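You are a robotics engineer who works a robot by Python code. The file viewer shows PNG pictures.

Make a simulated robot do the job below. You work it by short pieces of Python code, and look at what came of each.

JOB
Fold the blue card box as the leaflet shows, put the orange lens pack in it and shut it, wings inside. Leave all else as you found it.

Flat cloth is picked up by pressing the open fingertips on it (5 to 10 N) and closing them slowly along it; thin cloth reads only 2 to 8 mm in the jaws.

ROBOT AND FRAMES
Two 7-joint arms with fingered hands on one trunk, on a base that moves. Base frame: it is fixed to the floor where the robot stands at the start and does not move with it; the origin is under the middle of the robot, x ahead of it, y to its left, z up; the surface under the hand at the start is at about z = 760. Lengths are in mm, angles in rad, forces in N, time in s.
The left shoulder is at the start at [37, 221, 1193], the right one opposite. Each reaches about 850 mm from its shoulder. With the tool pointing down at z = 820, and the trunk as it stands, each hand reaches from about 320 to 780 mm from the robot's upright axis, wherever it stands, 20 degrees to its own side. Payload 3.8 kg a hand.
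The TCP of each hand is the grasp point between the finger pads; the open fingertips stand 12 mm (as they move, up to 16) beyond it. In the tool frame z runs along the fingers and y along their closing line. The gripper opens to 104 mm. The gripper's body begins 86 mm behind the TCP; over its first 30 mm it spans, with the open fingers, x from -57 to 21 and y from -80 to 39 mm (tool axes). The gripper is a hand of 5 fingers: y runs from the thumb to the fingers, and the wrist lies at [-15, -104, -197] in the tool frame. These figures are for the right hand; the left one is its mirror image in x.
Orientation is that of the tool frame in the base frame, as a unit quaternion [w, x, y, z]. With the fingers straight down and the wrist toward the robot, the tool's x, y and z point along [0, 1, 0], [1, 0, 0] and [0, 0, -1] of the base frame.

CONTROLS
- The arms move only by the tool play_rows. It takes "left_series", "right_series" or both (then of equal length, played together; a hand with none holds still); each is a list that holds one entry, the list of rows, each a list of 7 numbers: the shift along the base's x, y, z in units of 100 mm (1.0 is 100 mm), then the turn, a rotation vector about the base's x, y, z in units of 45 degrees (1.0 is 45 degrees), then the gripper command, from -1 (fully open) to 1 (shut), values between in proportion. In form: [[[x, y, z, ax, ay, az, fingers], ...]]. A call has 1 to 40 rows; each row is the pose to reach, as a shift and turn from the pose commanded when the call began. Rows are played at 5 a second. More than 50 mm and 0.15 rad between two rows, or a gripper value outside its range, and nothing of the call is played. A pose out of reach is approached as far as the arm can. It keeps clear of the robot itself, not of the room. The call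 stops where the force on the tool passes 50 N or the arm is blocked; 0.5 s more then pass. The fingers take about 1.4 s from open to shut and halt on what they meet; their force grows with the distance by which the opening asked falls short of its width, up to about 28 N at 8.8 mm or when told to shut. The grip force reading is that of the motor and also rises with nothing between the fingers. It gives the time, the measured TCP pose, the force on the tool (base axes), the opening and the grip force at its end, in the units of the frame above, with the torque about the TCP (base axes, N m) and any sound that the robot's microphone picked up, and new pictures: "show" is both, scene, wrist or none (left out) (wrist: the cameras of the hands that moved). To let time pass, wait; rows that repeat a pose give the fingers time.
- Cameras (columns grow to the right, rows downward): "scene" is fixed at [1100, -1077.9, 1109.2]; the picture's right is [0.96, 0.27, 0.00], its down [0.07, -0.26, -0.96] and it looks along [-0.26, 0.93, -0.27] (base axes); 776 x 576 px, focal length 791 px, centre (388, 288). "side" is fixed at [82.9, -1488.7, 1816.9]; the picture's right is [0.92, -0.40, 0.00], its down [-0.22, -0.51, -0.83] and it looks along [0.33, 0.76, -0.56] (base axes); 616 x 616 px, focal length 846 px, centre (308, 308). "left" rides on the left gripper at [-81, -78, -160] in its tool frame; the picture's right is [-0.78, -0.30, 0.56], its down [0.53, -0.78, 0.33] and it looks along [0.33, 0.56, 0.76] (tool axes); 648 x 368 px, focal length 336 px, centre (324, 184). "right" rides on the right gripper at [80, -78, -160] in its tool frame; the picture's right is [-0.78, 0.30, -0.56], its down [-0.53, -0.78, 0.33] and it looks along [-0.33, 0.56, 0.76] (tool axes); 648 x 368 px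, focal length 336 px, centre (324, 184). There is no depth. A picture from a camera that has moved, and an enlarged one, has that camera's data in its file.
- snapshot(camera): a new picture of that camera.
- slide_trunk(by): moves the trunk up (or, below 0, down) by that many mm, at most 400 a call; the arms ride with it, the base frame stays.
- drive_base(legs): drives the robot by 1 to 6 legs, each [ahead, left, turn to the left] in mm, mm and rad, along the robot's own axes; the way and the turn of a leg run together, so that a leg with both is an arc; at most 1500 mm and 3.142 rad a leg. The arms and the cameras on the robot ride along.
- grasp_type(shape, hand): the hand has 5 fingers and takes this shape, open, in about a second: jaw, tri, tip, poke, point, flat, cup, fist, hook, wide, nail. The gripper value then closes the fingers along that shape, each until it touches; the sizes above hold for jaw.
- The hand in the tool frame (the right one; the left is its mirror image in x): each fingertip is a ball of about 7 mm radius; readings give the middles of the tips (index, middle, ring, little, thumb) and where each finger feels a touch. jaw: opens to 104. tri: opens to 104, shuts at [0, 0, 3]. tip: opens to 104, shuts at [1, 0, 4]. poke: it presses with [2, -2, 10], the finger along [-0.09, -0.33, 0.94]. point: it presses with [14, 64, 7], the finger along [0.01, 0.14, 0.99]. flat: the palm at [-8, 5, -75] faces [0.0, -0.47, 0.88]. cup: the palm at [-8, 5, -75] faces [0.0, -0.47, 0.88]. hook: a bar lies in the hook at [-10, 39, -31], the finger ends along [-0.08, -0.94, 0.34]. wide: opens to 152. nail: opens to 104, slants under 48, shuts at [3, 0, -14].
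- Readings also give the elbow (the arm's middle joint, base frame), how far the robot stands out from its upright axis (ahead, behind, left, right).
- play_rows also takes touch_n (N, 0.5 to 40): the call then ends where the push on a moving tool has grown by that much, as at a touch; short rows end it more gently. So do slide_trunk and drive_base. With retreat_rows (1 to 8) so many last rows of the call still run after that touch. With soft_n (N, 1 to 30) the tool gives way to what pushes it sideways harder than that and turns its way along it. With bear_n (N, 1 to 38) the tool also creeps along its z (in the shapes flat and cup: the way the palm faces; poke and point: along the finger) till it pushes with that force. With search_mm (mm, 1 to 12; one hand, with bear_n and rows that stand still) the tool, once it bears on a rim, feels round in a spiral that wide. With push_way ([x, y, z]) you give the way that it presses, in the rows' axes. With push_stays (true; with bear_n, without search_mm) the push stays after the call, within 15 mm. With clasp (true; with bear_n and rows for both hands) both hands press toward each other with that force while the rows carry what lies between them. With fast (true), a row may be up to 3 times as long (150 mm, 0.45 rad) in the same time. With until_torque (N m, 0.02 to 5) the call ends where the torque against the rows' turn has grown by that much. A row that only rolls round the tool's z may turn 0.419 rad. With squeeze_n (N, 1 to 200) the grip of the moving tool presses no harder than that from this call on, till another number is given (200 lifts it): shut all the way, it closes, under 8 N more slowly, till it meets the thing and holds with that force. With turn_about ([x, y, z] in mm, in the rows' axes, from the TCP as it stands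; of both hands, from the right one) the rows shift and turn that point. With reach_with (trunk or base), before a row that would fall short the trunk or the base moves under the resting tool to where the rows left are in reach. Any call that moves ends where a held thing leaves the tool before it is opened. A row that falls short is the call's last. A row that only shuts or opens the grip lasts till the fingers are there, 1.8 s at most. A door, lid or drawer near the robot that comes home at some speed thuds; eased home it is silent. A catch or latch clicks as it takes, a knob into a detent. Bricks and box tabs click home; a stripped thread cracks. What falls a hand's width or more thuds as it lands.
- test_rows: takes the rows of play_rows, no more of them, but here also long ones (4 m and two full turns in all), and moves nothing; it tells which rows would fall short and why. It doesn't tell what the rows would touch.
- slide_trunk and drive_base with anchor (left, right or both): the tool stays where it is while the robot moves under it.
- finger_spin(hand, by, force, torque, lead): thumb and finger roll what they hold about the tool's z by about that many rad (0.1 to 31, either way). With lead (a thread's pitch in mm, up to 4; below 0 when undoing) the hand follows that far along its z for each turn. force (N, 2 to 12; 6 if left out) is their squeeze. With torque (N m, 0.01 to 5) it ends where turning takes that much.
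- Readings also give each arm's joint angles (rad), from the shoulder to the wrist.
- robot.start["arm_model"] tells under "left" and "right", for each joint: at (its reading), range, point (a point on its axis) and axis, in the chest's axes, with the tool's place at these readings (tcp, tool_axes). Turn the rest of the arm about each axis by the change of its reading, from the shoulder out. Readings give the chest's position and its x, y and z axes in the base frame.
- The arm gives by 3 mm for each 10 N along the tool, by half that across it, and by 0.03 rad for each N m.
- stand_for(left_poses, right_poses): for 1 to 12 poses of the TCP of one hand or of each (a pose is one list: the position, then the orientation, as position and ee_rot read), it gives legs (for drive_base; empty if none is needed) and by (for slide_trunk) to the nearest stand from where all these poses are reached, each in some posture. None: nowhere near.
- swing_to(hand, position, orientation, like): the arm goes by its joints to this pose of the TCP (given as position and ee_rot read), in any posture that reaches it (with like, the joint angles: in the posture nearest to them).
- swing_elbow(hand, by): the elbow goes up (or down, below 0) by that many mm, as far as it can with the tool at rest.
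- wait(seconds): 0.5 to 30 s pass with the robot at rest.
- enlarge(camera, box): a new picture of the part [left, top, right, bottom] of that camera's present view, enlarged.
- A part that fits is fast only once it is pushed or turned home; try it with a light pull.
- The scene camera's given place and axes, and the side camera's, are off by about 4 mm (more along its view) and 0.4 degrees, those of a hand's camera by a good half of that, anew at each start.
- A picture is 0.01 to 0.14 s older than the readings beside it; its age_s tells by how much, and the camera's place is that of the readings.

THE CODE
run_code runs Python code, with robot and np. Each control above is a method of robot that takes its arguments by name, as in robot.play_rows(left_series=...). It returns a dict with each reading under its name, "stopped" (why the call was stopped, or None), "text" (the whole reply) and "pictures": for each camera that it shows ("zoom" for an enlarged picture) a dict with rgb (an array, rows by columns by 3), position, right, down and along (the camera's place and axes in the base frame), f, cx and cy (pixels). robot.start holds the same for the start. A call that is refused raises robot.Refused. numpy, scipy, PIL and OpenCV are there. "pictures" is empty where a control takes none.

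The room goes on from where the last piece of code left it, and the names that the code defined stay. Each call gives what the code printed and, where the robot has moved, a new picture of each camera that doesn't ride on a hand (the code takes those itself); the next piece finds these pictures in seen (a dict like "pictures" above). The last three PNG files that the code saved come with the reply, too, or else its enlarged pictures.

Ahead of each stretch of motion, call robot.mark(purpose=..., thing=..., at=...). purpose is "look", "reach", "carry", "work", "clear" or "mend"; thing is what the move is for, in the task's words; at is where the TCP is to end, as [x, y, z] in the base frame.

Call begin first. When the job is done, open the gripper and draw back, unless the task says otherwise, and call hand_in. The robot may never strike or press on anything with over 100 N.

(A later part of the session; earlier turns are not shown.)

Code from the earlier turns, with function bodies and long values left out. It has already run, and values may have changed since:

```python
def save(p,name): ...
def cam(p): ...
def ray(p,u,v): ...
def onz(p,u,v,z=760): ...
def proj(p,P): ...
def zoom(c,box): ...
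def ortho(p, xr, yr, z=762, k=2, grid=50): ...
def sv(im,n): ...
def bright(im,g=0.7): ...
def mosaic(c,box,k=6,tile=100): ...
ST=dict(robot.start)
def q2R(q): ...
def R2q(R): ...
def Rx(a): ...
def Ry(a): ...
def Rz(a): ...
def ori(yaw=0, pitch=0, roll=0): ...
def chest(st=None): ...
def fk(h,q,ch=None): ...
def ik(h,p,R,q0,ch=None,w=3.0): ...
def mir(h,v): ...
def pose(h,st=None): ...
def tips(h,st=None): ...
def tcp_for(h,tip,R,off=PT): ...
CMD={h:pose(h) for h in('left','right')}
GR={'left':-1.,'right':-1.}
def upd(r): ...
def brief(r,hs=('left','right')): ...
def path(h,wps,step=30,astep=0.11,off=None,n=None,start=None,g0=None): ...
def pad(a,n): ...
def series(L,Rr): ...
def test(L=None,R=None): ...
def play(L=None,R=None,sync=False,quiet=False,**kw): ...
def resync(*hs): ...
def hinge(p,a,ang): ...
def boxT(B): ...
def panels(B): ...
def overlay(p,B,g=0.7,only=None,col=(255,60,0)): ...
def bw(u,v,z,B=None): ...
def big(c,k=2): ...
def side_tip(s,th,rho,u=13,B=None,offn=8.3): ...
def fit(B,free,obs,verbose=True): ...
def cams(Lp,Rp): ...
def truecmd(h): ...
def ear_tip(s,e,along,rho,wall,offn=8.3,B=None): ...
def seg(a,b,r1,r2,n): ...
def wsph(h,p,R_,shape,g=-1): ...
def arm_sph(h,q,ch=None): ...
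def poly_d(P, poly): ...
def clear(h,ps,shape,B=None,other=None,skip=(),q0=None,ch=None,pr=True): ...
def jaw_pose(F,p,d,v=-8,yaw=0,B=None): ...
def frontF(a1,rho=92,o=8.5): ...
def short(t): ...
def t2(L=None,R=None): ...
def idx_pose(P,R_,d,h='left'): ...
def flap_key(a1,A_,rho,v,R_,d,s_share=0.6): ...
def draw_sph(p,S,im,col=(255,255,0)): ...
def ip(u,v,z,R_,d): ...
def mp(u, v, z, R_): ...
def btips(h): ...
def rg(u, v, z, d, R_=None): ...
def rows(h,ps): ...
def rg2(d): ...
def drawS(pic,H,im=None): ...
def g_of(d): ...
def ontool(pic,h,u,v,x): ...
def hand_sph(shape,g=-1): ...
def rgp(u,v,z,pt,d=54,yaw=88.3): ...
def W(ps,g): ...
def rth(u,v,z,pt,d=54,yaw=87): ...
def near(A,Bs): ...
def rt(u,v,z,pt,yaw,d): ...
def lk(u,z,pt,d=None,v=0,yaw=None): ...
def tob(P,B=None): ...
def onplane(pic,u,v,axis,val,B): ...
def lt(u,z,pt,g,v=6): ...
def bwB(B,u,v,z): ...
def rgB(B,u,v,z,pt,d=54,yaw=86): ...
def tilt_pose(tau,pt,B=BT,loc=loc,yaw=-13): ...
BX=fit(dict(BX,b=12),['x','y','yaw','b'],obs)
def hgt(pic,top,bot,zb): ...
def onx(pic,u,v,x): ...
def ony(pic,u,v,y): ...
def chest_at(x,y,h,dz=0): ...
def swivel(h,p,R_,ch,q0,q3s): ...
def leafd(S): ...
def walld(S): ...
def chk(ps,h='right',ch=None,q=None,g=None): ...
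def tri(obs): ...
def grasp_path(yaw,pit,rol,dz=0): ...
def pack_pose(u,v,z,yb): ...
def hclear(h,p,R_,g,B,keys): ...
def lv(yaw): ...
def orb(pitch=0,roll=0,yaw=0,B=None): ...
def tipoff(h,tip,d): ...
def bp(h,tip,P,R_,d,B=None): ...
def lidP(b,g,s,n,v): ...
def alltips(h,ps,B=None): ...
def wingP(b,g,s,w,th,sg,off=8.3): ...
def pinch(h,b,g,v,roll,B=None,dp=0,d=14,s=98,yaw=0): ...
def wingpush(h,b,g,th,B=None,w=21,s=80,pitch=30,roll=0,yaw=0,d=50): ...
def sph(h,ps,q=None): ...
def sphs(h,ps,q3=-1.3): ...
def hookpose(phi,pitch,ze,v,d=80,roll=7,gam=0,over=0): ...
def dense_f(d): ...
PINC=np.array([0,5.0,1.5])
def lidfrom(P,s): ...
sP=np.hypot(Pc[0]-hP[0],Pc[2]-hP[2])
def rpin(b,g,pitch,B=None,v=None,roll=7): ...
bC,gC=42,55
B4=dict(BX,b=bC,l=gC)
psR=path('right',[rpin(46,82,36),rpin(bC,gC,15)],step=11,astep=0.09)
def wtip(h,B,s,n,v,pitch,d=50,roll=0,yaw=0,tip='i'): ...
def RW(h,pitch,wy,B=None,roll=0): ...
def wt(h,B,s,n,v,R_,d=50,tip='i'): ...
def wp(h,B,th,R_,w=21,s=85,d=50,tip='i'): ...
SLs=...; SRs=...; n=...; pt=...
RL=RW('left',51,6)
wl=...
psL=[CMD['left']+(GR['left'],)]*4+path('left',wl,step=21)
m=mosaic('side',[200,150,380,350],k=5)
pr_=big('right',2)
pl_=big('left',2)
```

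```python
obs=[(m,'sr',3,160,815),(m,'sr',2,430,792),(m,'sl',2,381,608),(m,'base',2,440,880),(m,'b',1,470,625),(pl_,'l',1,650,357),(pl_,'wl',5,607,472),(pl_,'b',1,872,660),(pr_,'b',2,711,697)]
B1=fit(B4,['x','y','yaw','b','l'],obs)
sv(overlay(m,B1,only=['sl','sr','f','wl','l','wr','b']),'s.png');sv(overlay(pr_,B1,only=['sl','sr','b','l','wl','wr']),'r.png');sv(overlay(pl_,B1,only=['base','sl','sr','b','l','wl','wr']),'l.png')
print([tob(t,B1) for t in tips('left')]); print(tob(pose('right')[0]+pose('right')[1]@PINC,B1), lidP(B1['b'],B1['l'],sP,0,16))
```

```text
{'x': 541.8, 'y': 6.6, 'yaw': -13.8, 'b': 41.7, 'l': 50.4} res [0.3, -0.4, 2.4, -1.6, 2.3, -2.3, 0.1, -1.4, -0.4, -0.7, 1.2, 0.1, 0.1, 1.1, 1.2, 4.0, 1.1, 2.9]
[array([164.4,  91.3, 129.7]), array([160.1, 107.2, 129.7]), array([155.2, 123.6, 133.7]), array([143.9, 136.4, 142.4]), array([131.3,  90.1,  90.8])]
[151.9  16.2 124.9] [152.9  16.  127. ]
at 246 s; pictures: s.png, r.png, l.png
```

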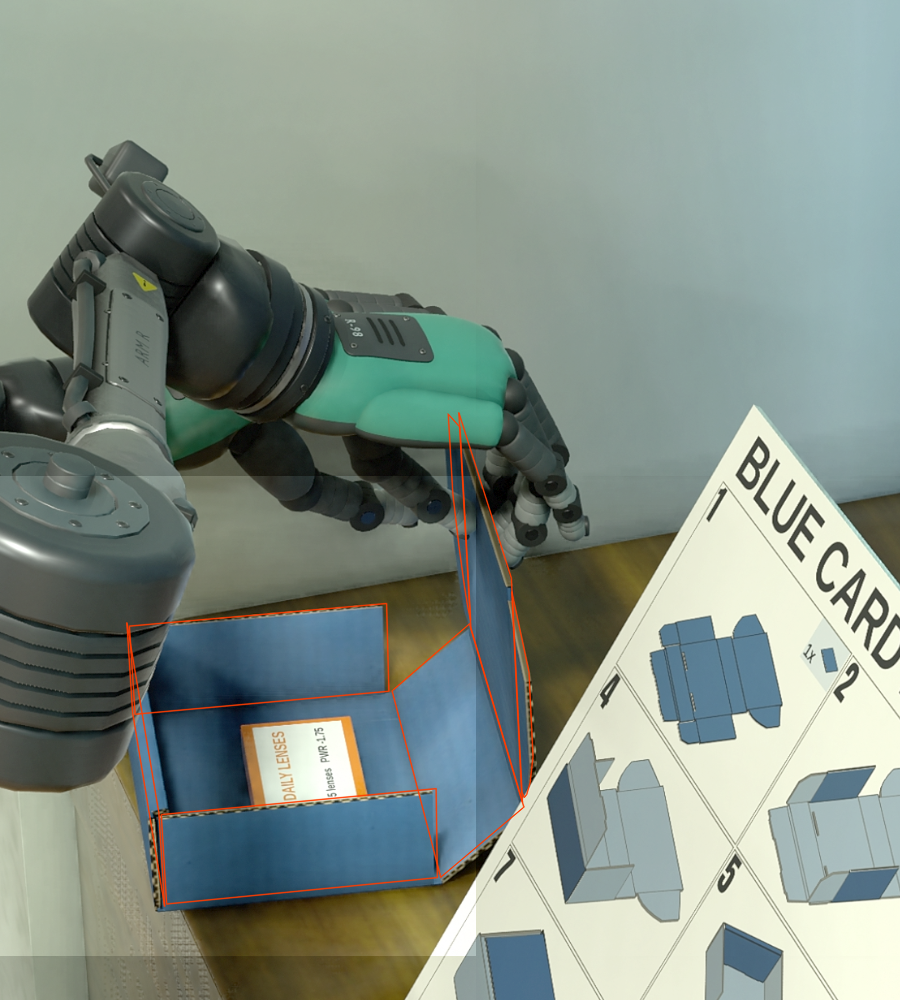

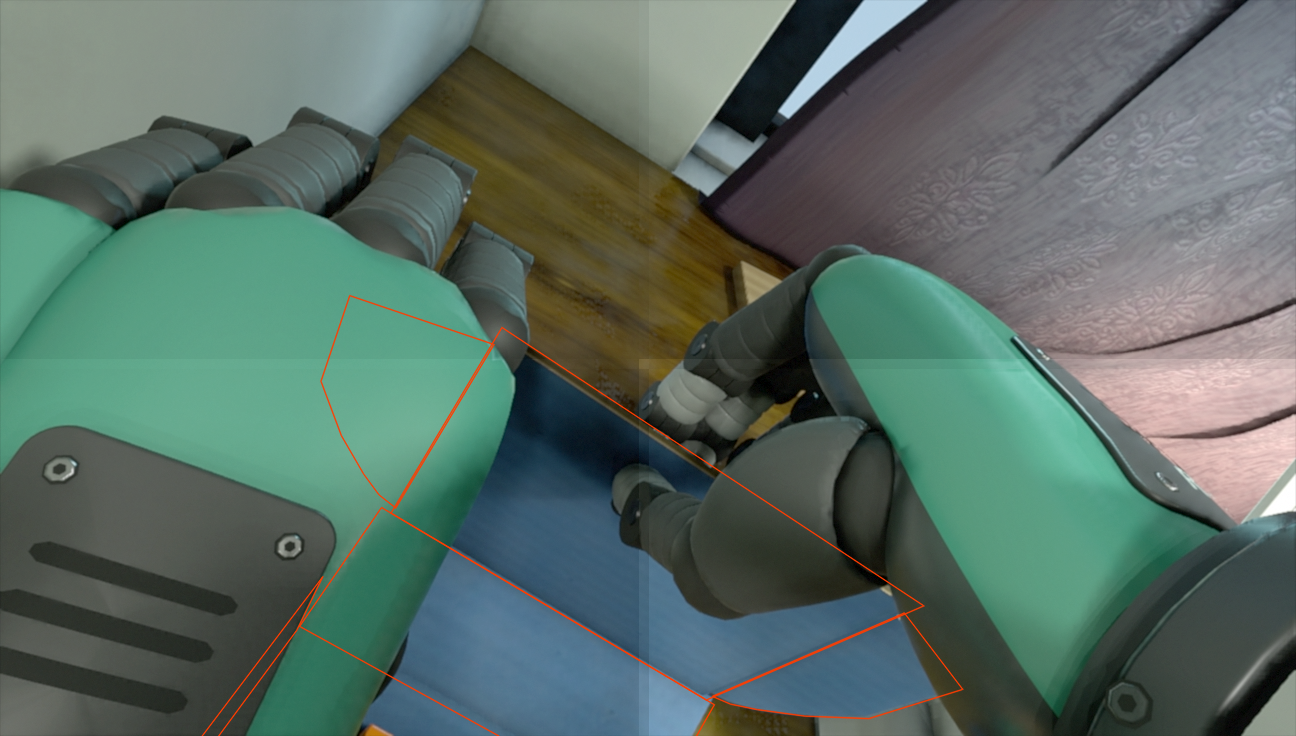

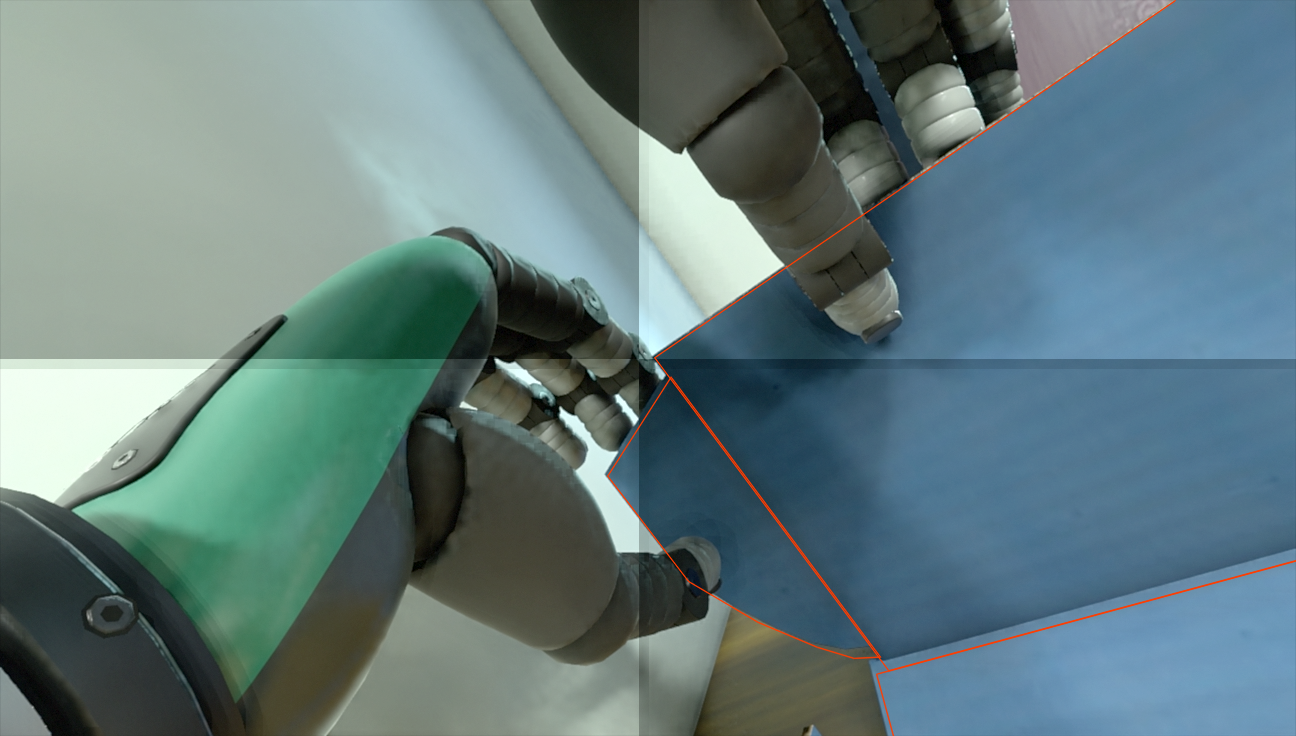

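```python
BX.update(B1); iT=np.linalg.inv(boxT(BX))
pR,RR=pose('right'); PW=pR+RR@PINC; sP=92.5
def boxfrom(PW,yaw,b,g,s,v,**kw):
    Q=lidP(b,g,s,0,v); o=PW-Rz(yaw)@Q; return dict(BX,x=o[0],y=o[1],yaw=yaw,b=b,l=g,**kw)
Rn=Rz(10)@orb(24,7,0,dict(BX,yaw=-7.5)); pinR=(PW-Rn@PINC,Rn,1.0)
SR=sph('right',pinR)[0]
RL=CMD['left'][1]
for yw,th in [(-4,0),(2,10),(2,30),(2,60),(0,95)]:
    Bq=boxfrom(PW,yw,41,55,sP,16,wl=th); p=wp('left',Bq,th,RL,w=21,s=87); S=sph('left',p)[0]
    print(yw,th,round(Bq['x']),round(Bq['y']),p[0].round(),hclear('left',*p,Bq,['wl','l','sl']),near(S,SR),round(walld(S)))
print(CMD['left'][0],near(sph('left',CMD['left']+(GR['left'],))[0],SR))
```

```text
-4 0 545 -20 [689.  68. 865.] {'wl': -1.1, 'l': 10.3, 'sl': 31.8} (49, 0, 7) 31
2 10 547 -35 [677.  70. 864.] {'wl': -1.1, 'l': 12.1, 'sl': 33.7} (53, 7, 0) 29
2 30 547 -35 [669.  70. 863.] {'wl': -1.0, 'l': 12.7, 'sl': 33.1} (55, 7, 0) 30
2 60 547 -35 [659.  65. 862.] {'wl': -0.9, 'l': 13.0, 'sl': 29.6} (54, 27, 28) 36
0 95 546 -30 [654.  54. 861.] {'wl': -0.7, 'l': 13.4, 'sl': 23.9} (46, 27, 28) 47
[703.   64.4 874.4] (33, 0, 7)
at 246 s; pictures: none, as the robot has not moved
```

```python
def wq(yw,th,off=8.3,w=21,s=87):
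    Bq=boxfrom(PW,yw,41,55,sP,16,wl=th); return bp('left','i',wingP(41,55,s,w,th,1,off),RL,50,Bq)
psR=path('right',[pinR],n=5)
a=wq(-4,0,12)
psL=path('left',[(CMD['left'][0]*0.6+a[0]*0.4+[1,0,1],RL),a],n=6)+path('left',[wq(-2,3),wq(1,10),wq(2,30),wq(2,55)],step=4,start=a[:2])
print(len(psL))
robot.mark(purpose='work',thing="fold the lid's left wing",at=[float(x) for x in wq(0,95)[0].round()])
r=play(L=psL+[psL[-1]]*2,R=psR,squeeze_n=22)
print(np.array(ST['right_fingertips']))
B_=boxfrom(PW,2,41,55,sP,16,wl=55)
m=mosaic('side',[200,150,380,350],k=5); sv(overlay(m,B_,only=['sl','sr','f','wl','l','wr','b']),'s.png')
pr_=big('right',2); sv(overlay(pr_,B_,only=['sl','sr','b','l','wl','wr']),'r.png')
pl_=big('left',2); sv(overlay(pl_,B_,only=['base','sl','sr','b','l','wl','wr']),'l.png')
```

```text
15
t 249.5 stopped: None
  left tcp [661.8, 65.5, 863.1] F [2.8, 0.1, 1.5] T [0.0, 0.06, 0.04] w 37.6 gf 0.0 elb [316.6, 378.6, 986.0] idx [680.6  59.2 879.9] th [648.   65.7 841.1]
  right tcp [687.1, -14.2, 884.6] F [-3.0, -0.6, -0.3] T [0.02, 0.01, 0.2] w 8.6 gf 22.3 elb [385.4, -354.5, 1083.9] idx [694.9  -5.3 886.3] th [684.1 -13.5 884.2]
  | left_mean force: [3.18, 0.92, 1.89]
  | left_touch: [[-8.8, 26.5, -8.0], -, -, -, -]
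  | right_mean force: [-3.69, -0.62, -0.25]
  | right_touch: [[8.0, 3.4, 2.4], [-12.3, 7.1, 1.7], [-28.5, 9.8, 2.5], -, [2.0, 1.8, 1.8]]
  | left joints allow a turn about the tool's z of: [2.094, -1.222]
  | right joints allow a turn about the tool's z of: [2.618, -6.283]
  | stops so far: 1
[[  8.2   8.2   2.7]
 [-11.2  11.2   3.4]
 [-28.6  14.4   3.9]
 [-42.3  38.2 -12.4]
 [  0.9  -2.9  -0.7]]
at 250 s; pictures: scene, side, s.png, r.png, l.png
```

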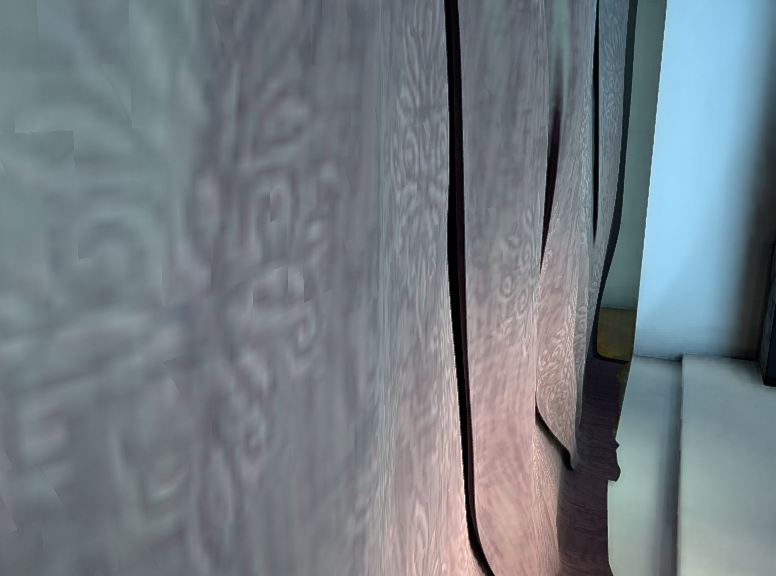

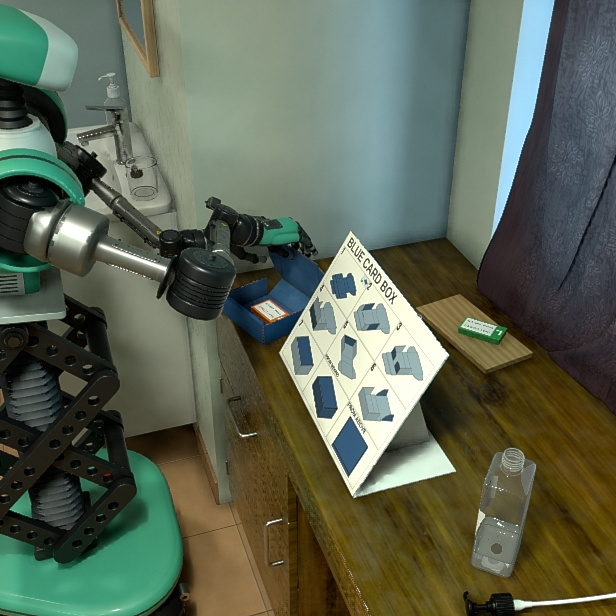

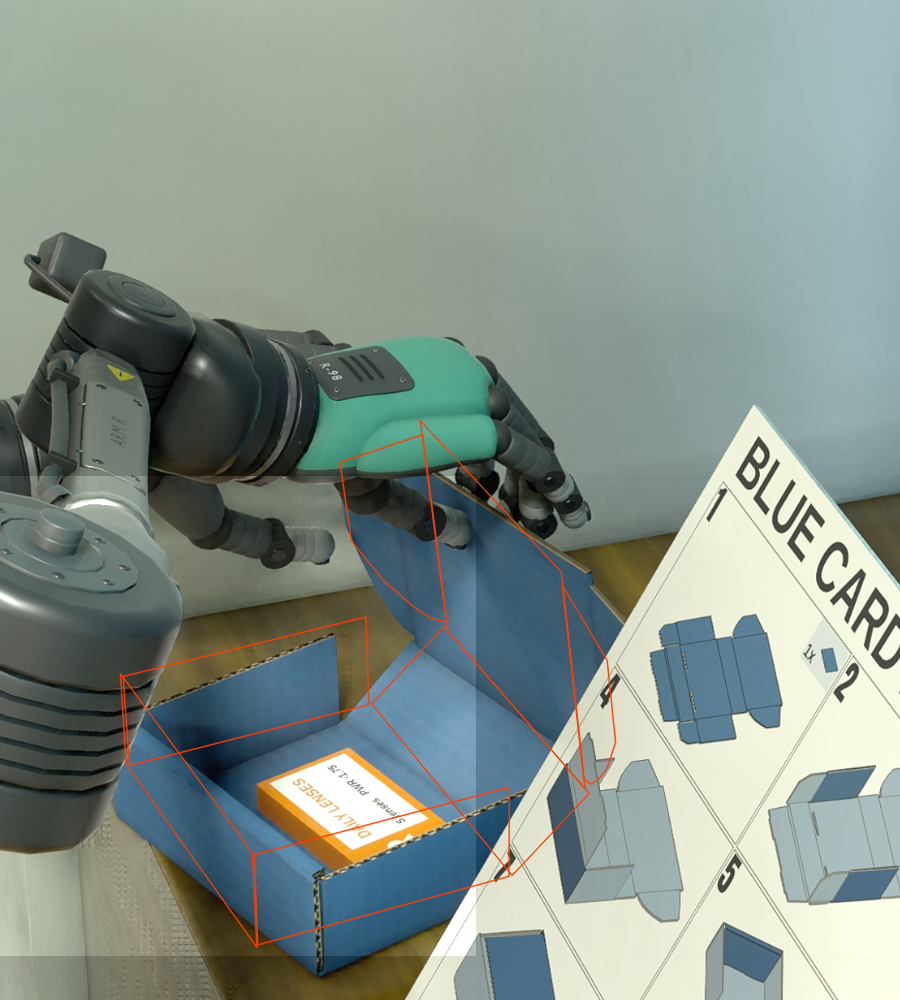

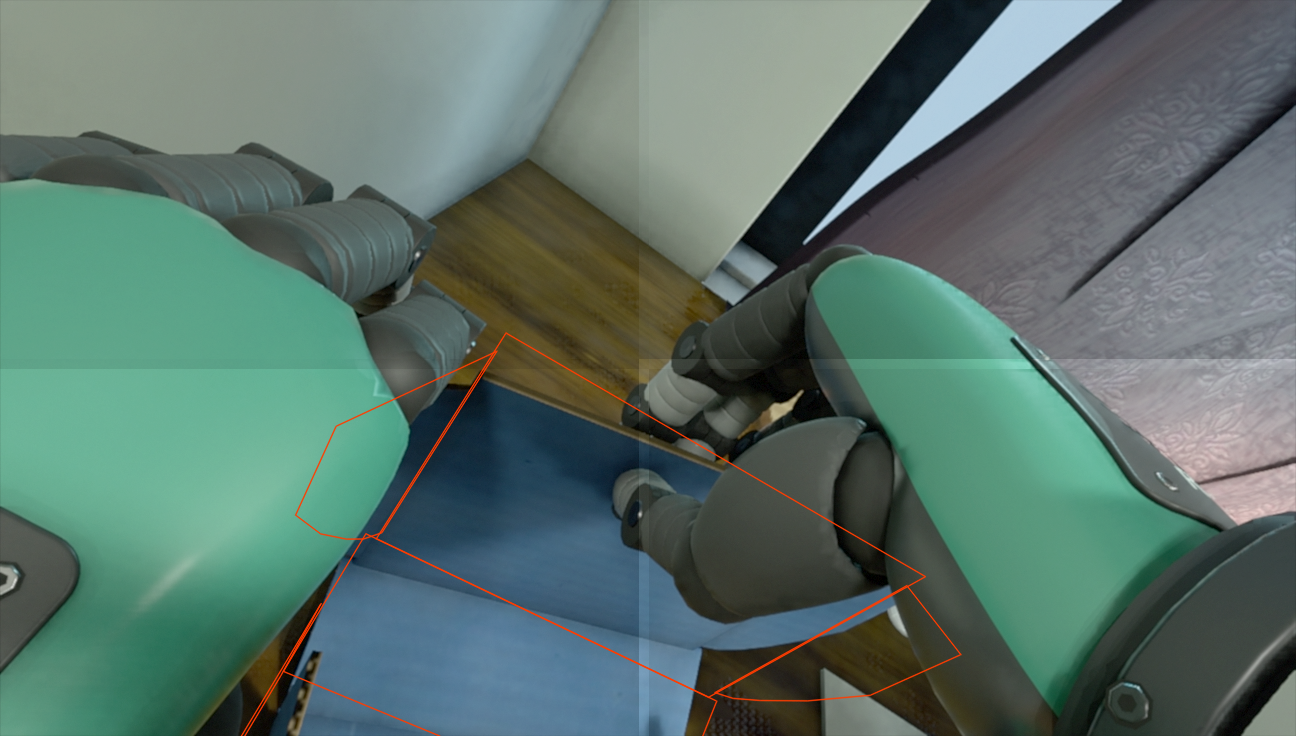

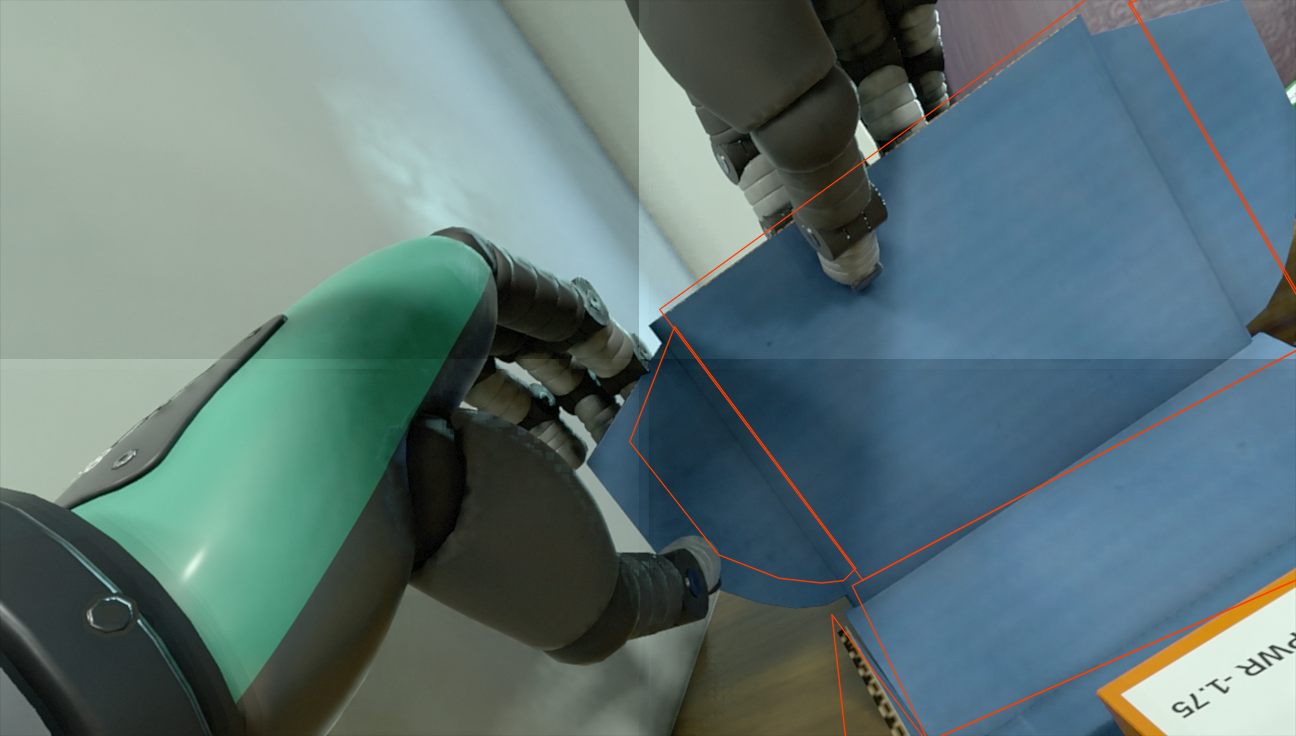

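```python
B_=boxfrom(PW,13,41,55,sP,16,wl=28)
obs=[(m,'sr',3,320,875),(m,'sl',2,333,636),(m,'base',3,318,968),(m,'l',2,590,573),(m,'b',1,413,641),(pl_,'l',1,650,323),(pl_,'l',2,1081,17),(pl_,'wl',5,588,461),(pl_,'b',1,848,608),(pl_,'b',2,1258,334),(pr_,'b',2,701,649),(pr_,'l',1,483,375)]
B1=fit(B_,['x','y','yaw','b','l','wl'],obs)
sv(overlay(m,B1,only=['sl','sr','f','wl','l','wr','b']),'s.png');sv(overlay(pl_,B1,only=['base','sl','sr','b','l','wl','wr']),'l.png')
def tolid(P,B):
    Q=tob(P,B); h=lidP(B['b'],B['l'],0,0,0); e=np.radians(B['b']+B['l']); d=Q-h
    return np.array([d[0]*np.cos(e)+d[2]*np.sin(e),-d[0]*np.sin(e)+d[2]*np.cos(e),Q[1]]).round(1)
print([tolid(t,B1) for t in tips('left')]); print([tolid(t,B1) for t in tips('right')], tolid(PW,B1))
```

```text
{'x': 551.4, 'y': -63.6, 'yaw': 14.4, 'b': 37.0, 'l': 60.7, 'wl': -0.9} res [1.5, 0.2, 2.5, -3.0, 2.4, -0.5, -0.7, -3.0, -0.2, -3.3, 1.0, 0.6, 0.6, -0.3, 0.5, 0.1, 0.7, 3.7, 3.3, 1.8, -0.7, 2.5, -0.9, -0.0]
[array([88. , -8.5, 86.9]), array([ 87.7, -12. , 102.9]), array([ 91.1, -15.9, 119.7]), array([100.2, -13.1, 136.4]), array([ 53.6,  26.4, 101.3])]
[array([94.7, -7.2, 20.8]), array([93.2, -7. ,  1.2]), array([ 92.1,  -7.4, -16.4]), array([113.1, -22.8, -34.8]), array([94.3,  5.5, 15.6])] [95.8 -3.5 12.8]
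at 250 s; pictures: s.png, l.png
```

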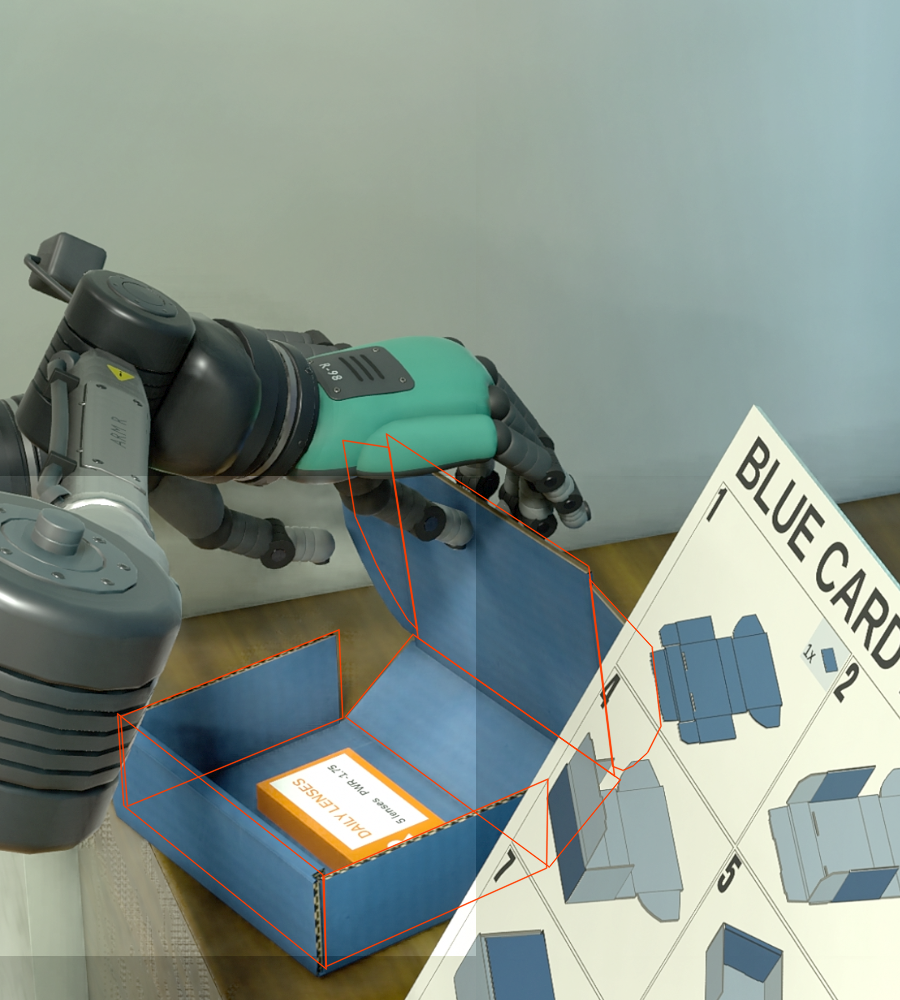

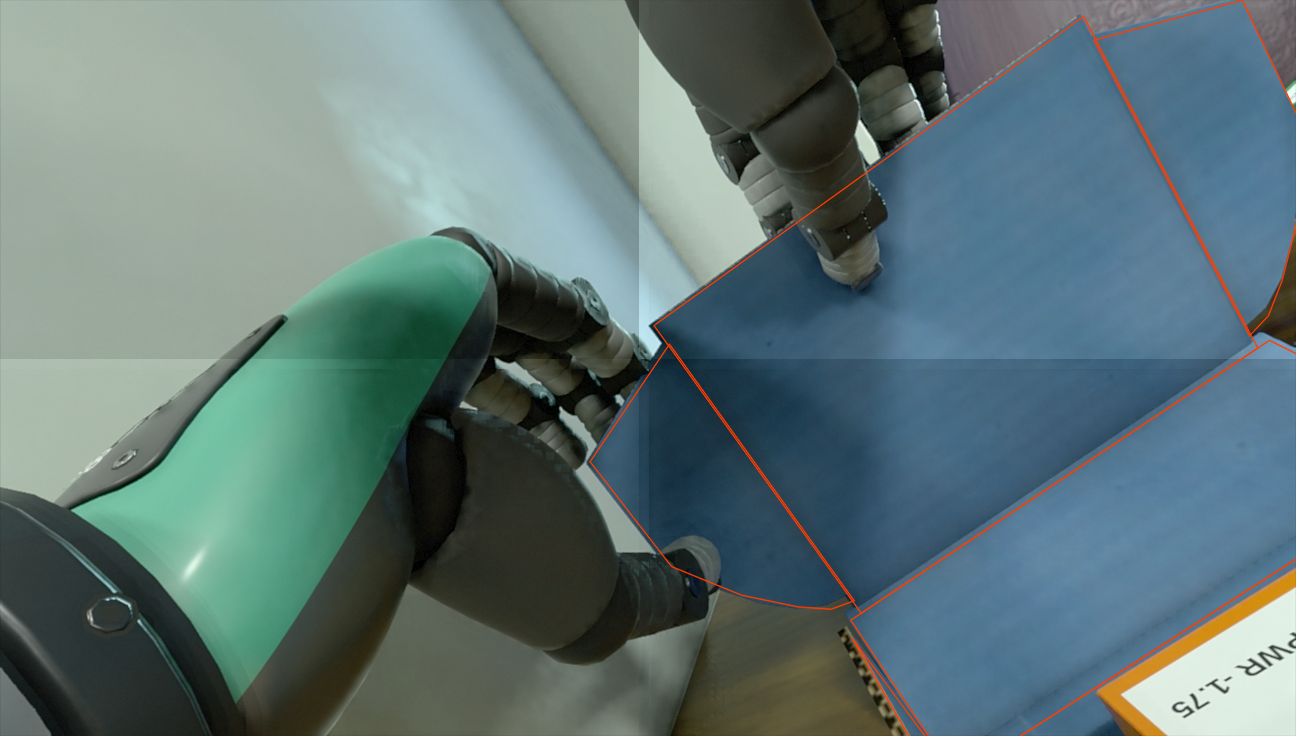

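```python
BX.update(B1); iT=np.linalg.inv(boxT(BX))
pR,RR=pose('right'); pc=tolid(pR+RR@PINC,B1); print(pc, CMD['right'][0]-pR, CMD['left'][0]-pose('left')[0])
shift=np.array([0,-7,0.]); pinR2=(CMD['right'][0]+shift,CMD['right'][1],1.0); PW2=pR+RR@PINC+shift
def boxfrom2(PW,yaw,b,g,pc,**kw):
    o=PW-Rz(yaw)@lidP(b,g,*pc); return dict(BX,x=o[0],y=o[1],yaw=yaw,b=b,l=g,**kw)
SR=sph('right',pinR2)[0]
def wq(yw,th,w,s,n0=-2):
    Bq=boxfrom2(PW2,yw,38,59,[pc[0],n0,pc[2]],wl=th); return bp('left','i',wingP(38,59,s,w,th,1,8.3),RL,50,Bq),Bq
plan=[(14,4,23,86),(12,12,29,84),(6,30,29,84),(3.5,55,28,84),(1.5,75,27,84),(-0.5,92,26,84)]
for c in plan:
    p,Bq=wq(*c); S=sph('left',p)[0]; print(c,round(Bq['x']),round(Bq['y']),p[0].round(),hclear('left',*p,Bq,['wl','l','sl']),near(S,SR),round(walld(S)))
print(CMD['left'][0])
```

```text
[94.2 -2.5 13.3] [ 0.9 -0.2  1.6] [-1.7  0.9 -0.6]
(14, 4, 23, 86) 551 -70 [659.  66. 861.] {'wl': -0.9, 'l': 14.9, 'sl': 37.2} (60, 7, 0) 35
(12, 12, 29, 84) 549 -65 [657.  72. 859.] {'wl': -0.8, 'l': 20.6, 'sl': 39.3} (66, 7, 0) 29
(6, 30, 29, 84) 545 -50 [656.  72. 858.] {'wl': -0.8, 'l': 20.4, 'sl': 35.4} (67, 7, 0) 29
(3.5, 55, 28, 84) 544 -43 [650.  65. 856.] {'wl': -0.8, 'l': 19.5, 'sl': 28.7} (64, 25, 28) 36
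(1.5, 75, 27, 84) 544 -38 [647.  58. 856.] {'wl': -0.8, 'l': 18.7, 'sl': 22.4} (58, 25, 28) 44
(-0.5, 92, 26, 84) 543 -33 [647.  52. 855.] {'wl': -0.8, 'l': 17.8, 'sl': 18.3} (52, 25, 64) 50
[660.1  66.4 862.5]
at 250 s; pictures: none, as the robot has not moved
```

```python
psL=path('left',[wq(*c)[0] for c in plan[:4]],step=2.6)
psR=path('right',[pinR2],n=3)
print(len(psL))
r=play(L=psL+[psL[-1]]*2,R=psR)
print(np.array(ST['right_fingertips']))
B_=wq(*plan[3])[1]
m=mosaic('side',[200,150,380,350],k=5); sv(overlay(m,B_,only=['sl','sr','f','wl','l','wr','b']),'s.png')
pr_=big('right',2); sv(overlay(pr_,B_,only=['sl','sr','b','l','wl','wr']),'r.png')
pl_=big('left',2); sv(overlay(pl_,B_,only=['base','sl','sr','b','l','wl','wr']),'l.png')
```

```text
8
  ! left off by [ 3.3 -0.3  1.8]
t 251.6 stopped: None
  left tcp [653.2, 65.2, 858.2] F [3.4, 2.4, 3.0] T [-0.09, 0.06, 0.07] w 36.3 gf 0.0 elb [313.5, 381.5, 983.9] idx [671.9  58.9 875.1] th [639.4  65.3 836.2]
  right tcp [686.4, -22.8, 884.9] F [-2.5, -2.9, 0.3] T [-0.04, -0.01, 0.28] w 9.8 gf 22.5 elb [382.2, -361.9, 1089.7] idx [692.5 -13.9 885.7] th [683.5 -21.8 883.5]
  | left_mean force: [2.95, 2.88, 2.88]
  | left_touch: [[-9.4, 27.1, -7.2], -, -, -, -]
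  | right_mean force: [-3.07, -2.56, 0.5]
  | right_touch: [[7.0, 1.6, 1.9], [-11.0, 5.8, 2.0], [-29.4, 10.0, 2.8], -, [1.9, 1.7, 1.2]]
  | left joints allow a turn about the tool's z of: [2.269, -1.396]
  | right joints allow a turn about the tool's z of: [2.443, -6.283]
  | stops so far: 1
[[  8.3   6.3   2.9]
 [-10.4  10.2   3. ]
 [-29.   14.    3.5]
 [-42.3  38.2 -12.4]
 [  1.1  -3.2   0.2]]
at 252 s; pictures: scene, side, s.png, r.png, l.png
```

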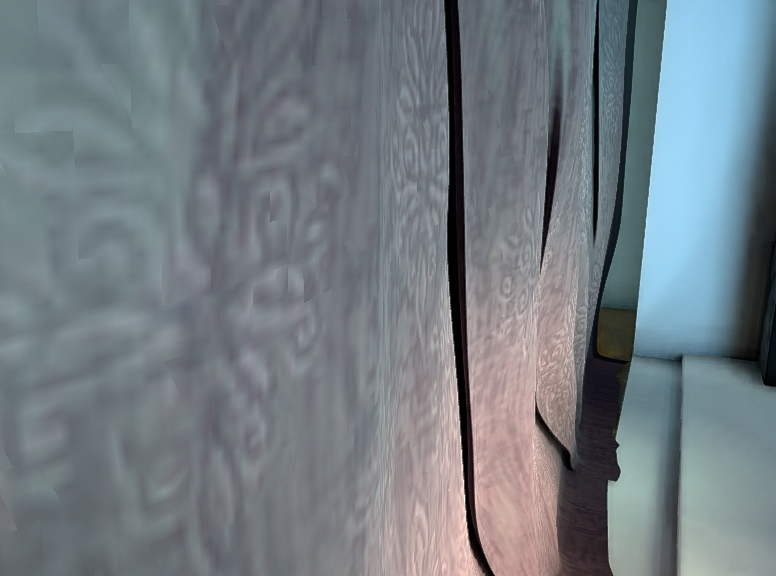

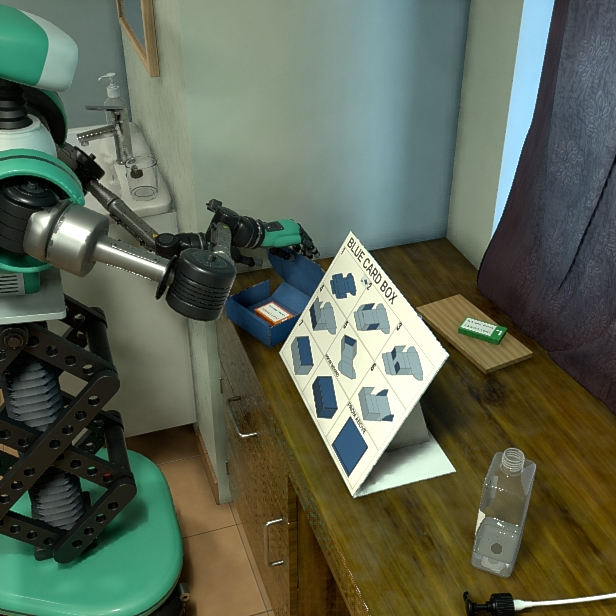

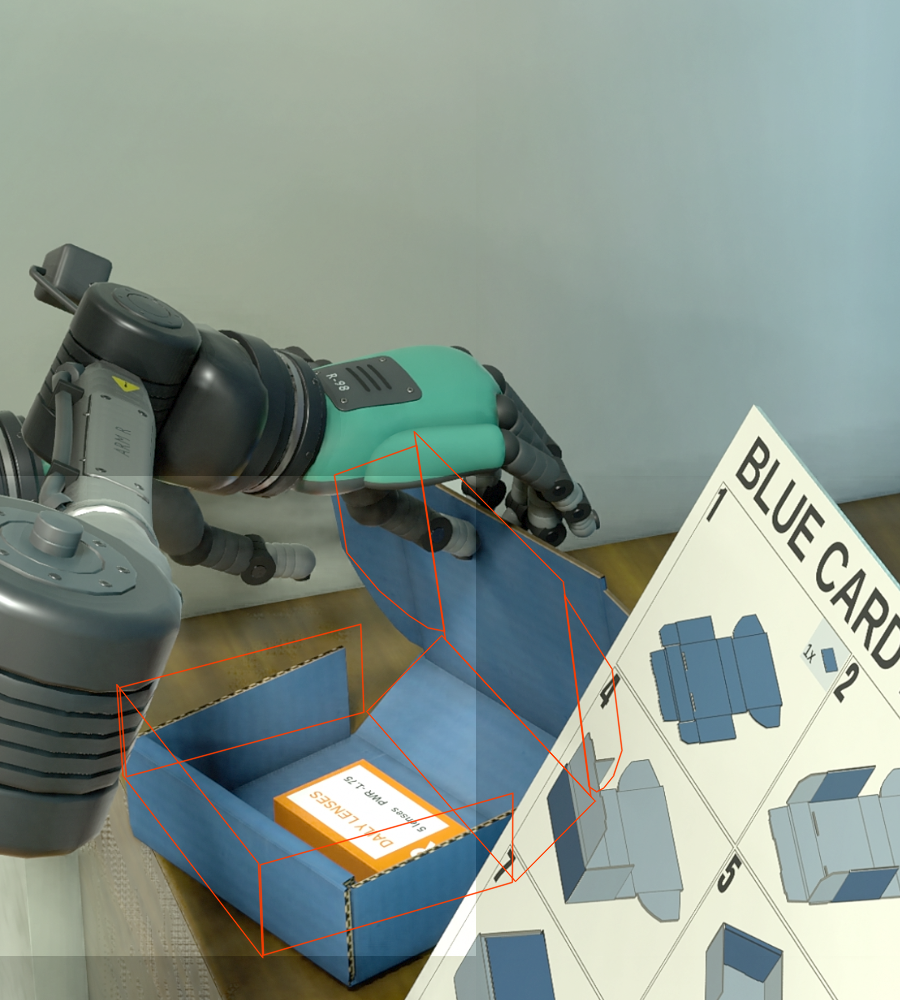

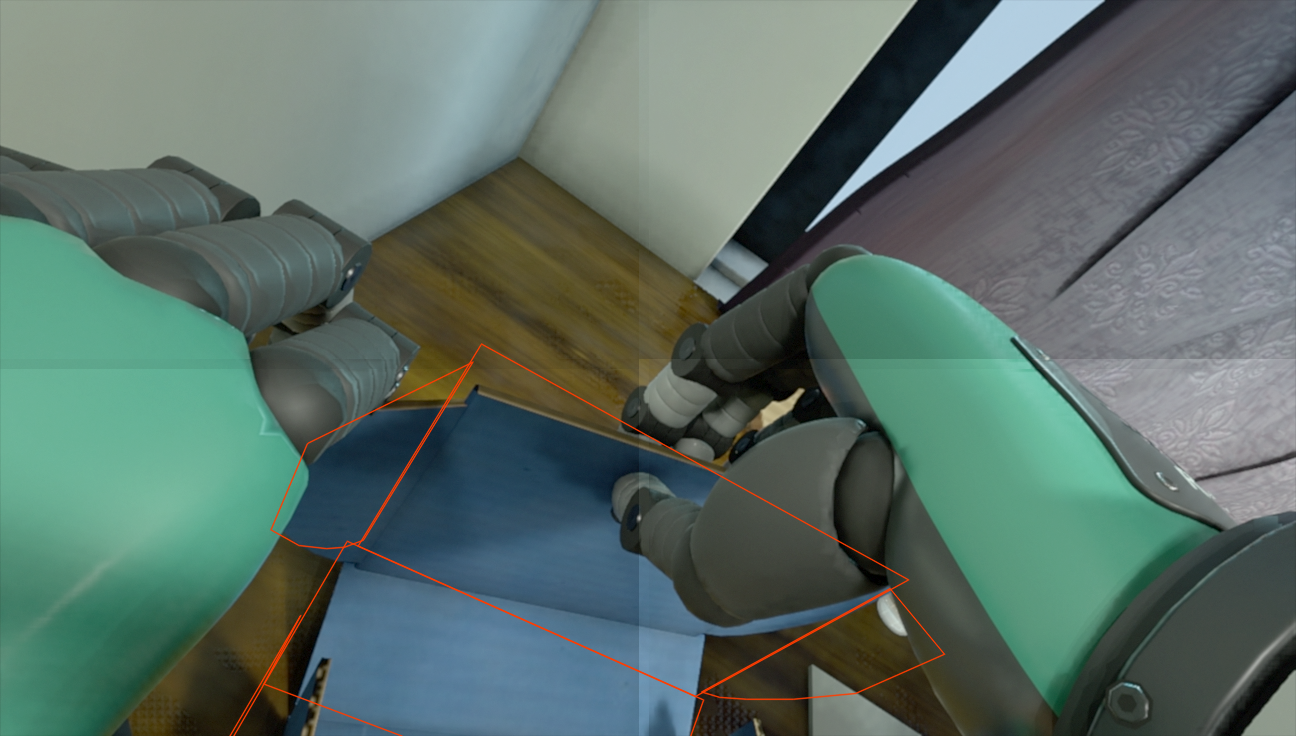

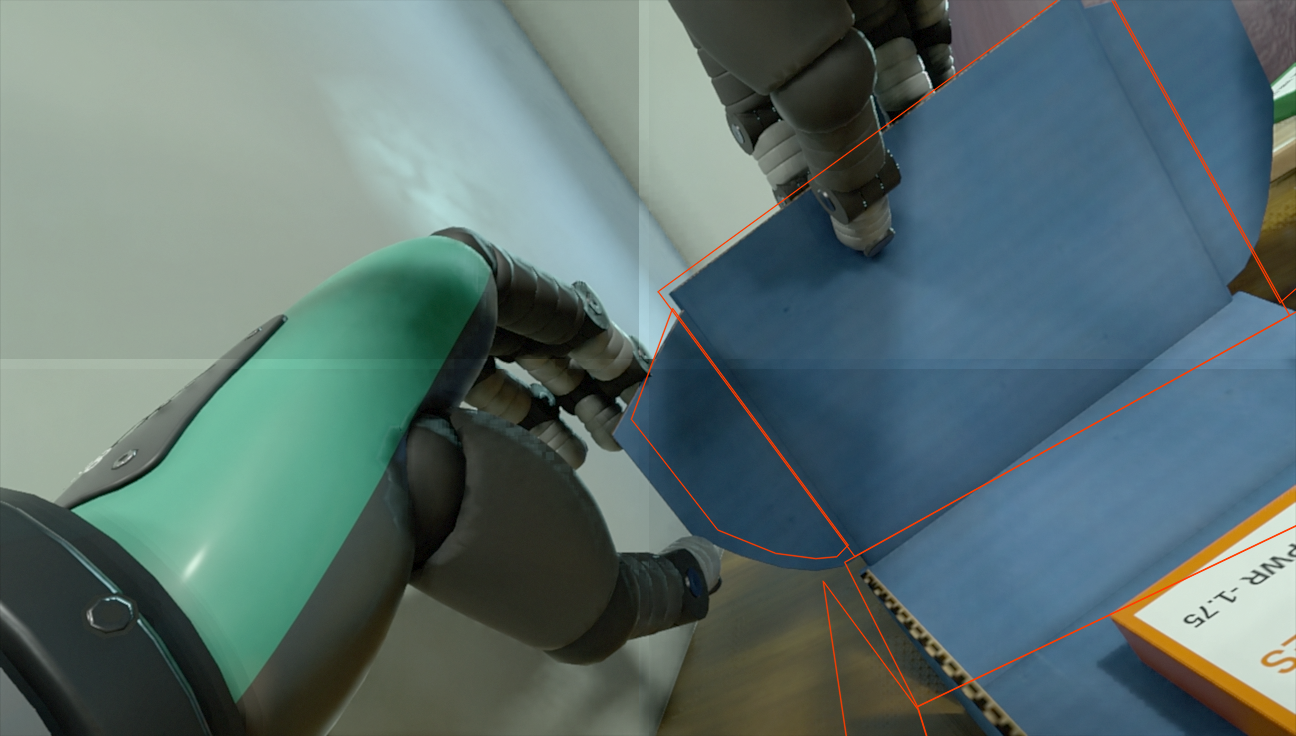

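```python
B_=boxfrom2(PW2,17,37,60,pc,wl=22)
obs=[(m,'sr',3,351,885),(m,'sl',2,342,647),(m,'base',3,350,982),(m,'l',2,604,577),(m,'b',1,424,648),(pl_,'l',1,669,292),(pl_,'wl',5,614,432),(pl_,'b',2,1237,293),(pr_,'b',2,704,634),(pr_,'l',1,477,389),(pr_,'b',1,342,563),(pr_,'sl',2,324,659)]
B1=fit(B_,['x','y','yaw','b','l','wl'],obs)
sv(overlay(pr_,B1,only=['sl','sr','b','l','wl','wr']),'r.png')
print([tolid(t,B1) for t in tips('left')]); pR,RR=pose('right'); print(tolid(pR+RR@PINC,B1))
P=panels(B1); Q=np.concatenate([P[k] for k in('base','sr','wr','f')]); print('leaf',leafd(np.c_[Q,np.zeros(len(Q))]))
pL,RLm=pose('left'); print(tolid(pL+RLm@np.array([-9.4,27.1,-7.2]),B1))
```

```text
{'x': 557.0, 'y': -77.9, 'yaw': 16.5, 'b': 37.2, 'l': 62.7, 'wl': 21.4} res [1.4, 1.3, 4.0, -3.1, 1.7, -0.9, -0.1, -0.2, -0.4, -2.3, -0.1, -1.6, 0.1, -0.5, 1.0, 4.0, -2.4, 4.7, 1.7, 0.7, -1.5, 1.2, -1.0, 0.2]
[array([84. , -4.4, 98.6]), array([ 83.3,  -8.5, 114.5]), array([ 86.4, -13.1, 131.2]), array([ 95.6, -11.2, 148. ]), array([ 50.7,  31.2, 114. ])]
[95.1 -2.  15.1]
leaf 29.633136719853734
[94.   2.2 97.4]
at 252 s; pictures: r.png
```

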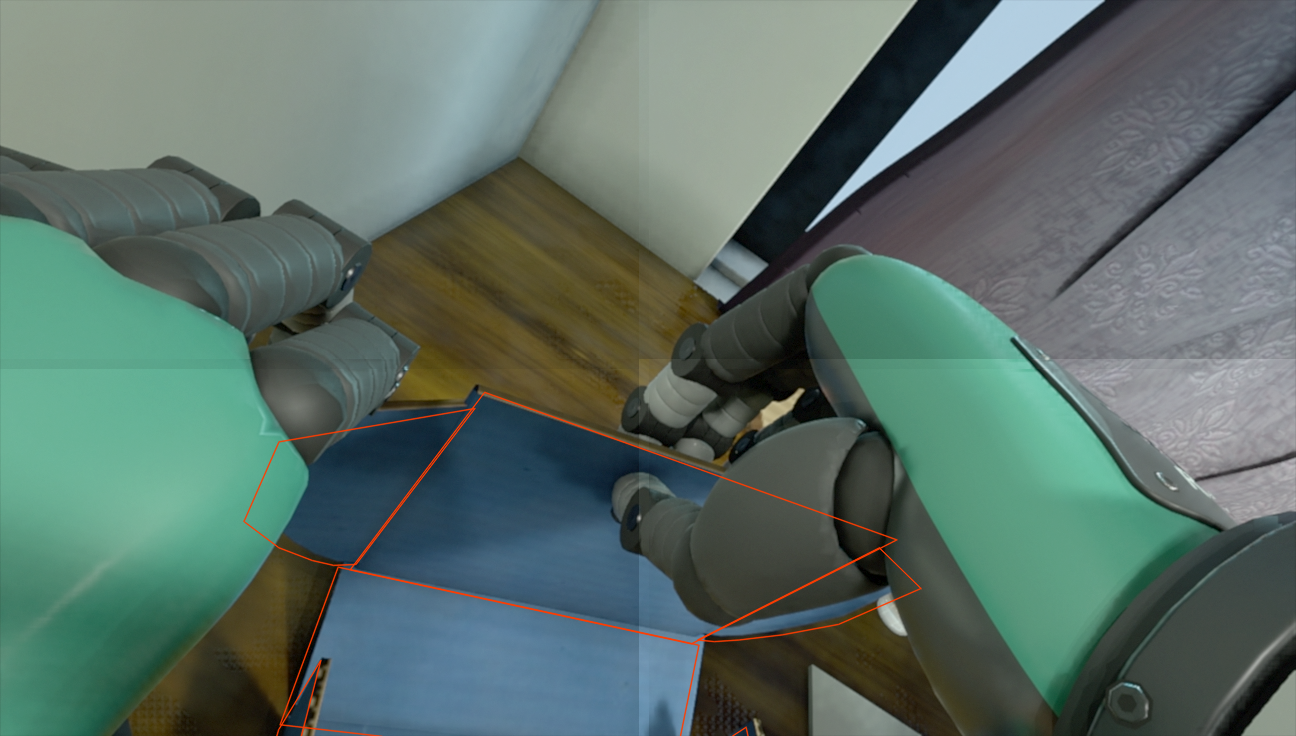

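```python
BX.update(B1); iT=np.linalg.inv(boxT(BX)); pc=np.array([95,-2,15.])
Rr2=Rz(-3)@CMD['right'][1]; PWc=CMD['right'][0]+CMD['right'][1]@PINC+[0,5,0]; pinR3=(PWc-Rr2@PINC,Rr2,1.0)
PW3=pR+RR@PINC+[0,5,0]
def wq(yw,th,w,s,f=1.0):
    Bq=boxfrom2(PW3-np.array([0,5*(1-f),0]),yw,38,61,pc,wl=th); return bp('left','i',wingP(38,61,s,w,th,1,7.0),RL,50,Bq),Bq
plan=[(13,38,27,85,0.4),(8,58,27,86,0.8),(4,76,27,86,1),(1,92,26,86,1)]
SR=sph('right',pinR3)[0]
for c in plan:
    p,Bq=wq(*c); S=sph('left',p)[0]; print(c,round(Bq['x']),round(Bq['y']),p[0].round(),hclear('left',*p,Bq,['wl','l','sl']),near(S,SR),round(walld(S)))
print(CMD['left'][0])
psL=path('left',[wq(*c)[0] for c in plan],step=2.2); psR=path('right',[pinR3],n=max(3,len(psL)*2//3)); print(len(psL))
r=play(L=psL+[psL[-1]]*2,R=psR)
print(np.array(ST['right_fingertips']))
B_=wq(*plan[-1])[1]
m=mosaic('side',[200,150,380,350],k=5); sv(overlay(m,B_,only=['sl','sr','f','wl','l','wr','b']),'s.png')
pr_=big('right',2); sv(overlay(pr_,B_,only=['sl','sr','b','l','wl','wr']),'r.png')
pl_=big('left',2); sv(overlay(pl_,B_,only=['base','sl','sr','b','l','wl','wr']),'l.png')
```

```text
(13, 38, 27, 85, 0.4) 553 -68 [643.  64. 857.] {'wl': -1.8, 'l': 18.2, 'sl': 35.3} (57, 22, 58) 39
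(8, 58, 27, 86, 0.8) 549 -53 [643.  61. 857.] {'wl': -1.8, 'l': 17.9, 'sl': 29.2} (55, 22, 58) 41
(4, 76, 27, 86, 1) 547 -42 [643.  57. 856.] {'wl': -1.9, 'l': 17.8, 'sl': 22.8} (51, 22, 58) 45
(1, 92, 26, 86, 1) 546 -35 [645.  51. 856.] {'wl': -2.1, 'l': 16.9, 'sl': 18.8} (45, 22, 58) 51
[649.9  65.5 856.4]
9
  ! right off by [ 0.7 -5.4 -1. ]
t 254.2 stopped: None
  left tcp [646.0, 53.5, 857.4] F [1.5, 12.2, 2.7] T [-0.27, 0.04, 0.19] w 36.4 gf 0.1 elb [312.1, 369.7, 978.3] idx [665.4  47.3 874.6] th [632.3  53.4 835.3]
  right tcp [688.7, -21.5, 885.2] F [-1.0, -11.0, 0.0] T [-0.03, 0.01, 0.37] w 9.8 gf 22.8 elb [384.9, -357.5, 1083.7] idx [695.4 -16.9 887. ] th [684.6 -22.8 884.2]
  | left_mean force: [1.04, 11.26, 1.86]
  | left_touch: [[-9.7, 29.1, -7.5], -, -, -, -]
  | right_mean force: [-1.56, -11.0, 0.04]
  | right_touch: [[2.1, 2.2, 1.3], [-11.8, 8.0, 2.5], [-29.0, 14.4, 2.2], -, [1.2, 0.1, 0.4]]
  | left joints allow a turn about the tool's z of: [2.269, -1.396]
  | right joints allow a turn about the tool's z of: [2.443, -6.283]
  | stops so far: 1
[[  4.4   6.8   1.6]
 [-10.5  11.1   2.7]
 [-28.   17.1   3.8]
 [-42.3  38.2 -12.4]
 [ -1.2  -4.1  -0.9]]
at 254 s; pictures: scene, side, s.png, r.png, l.png
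```

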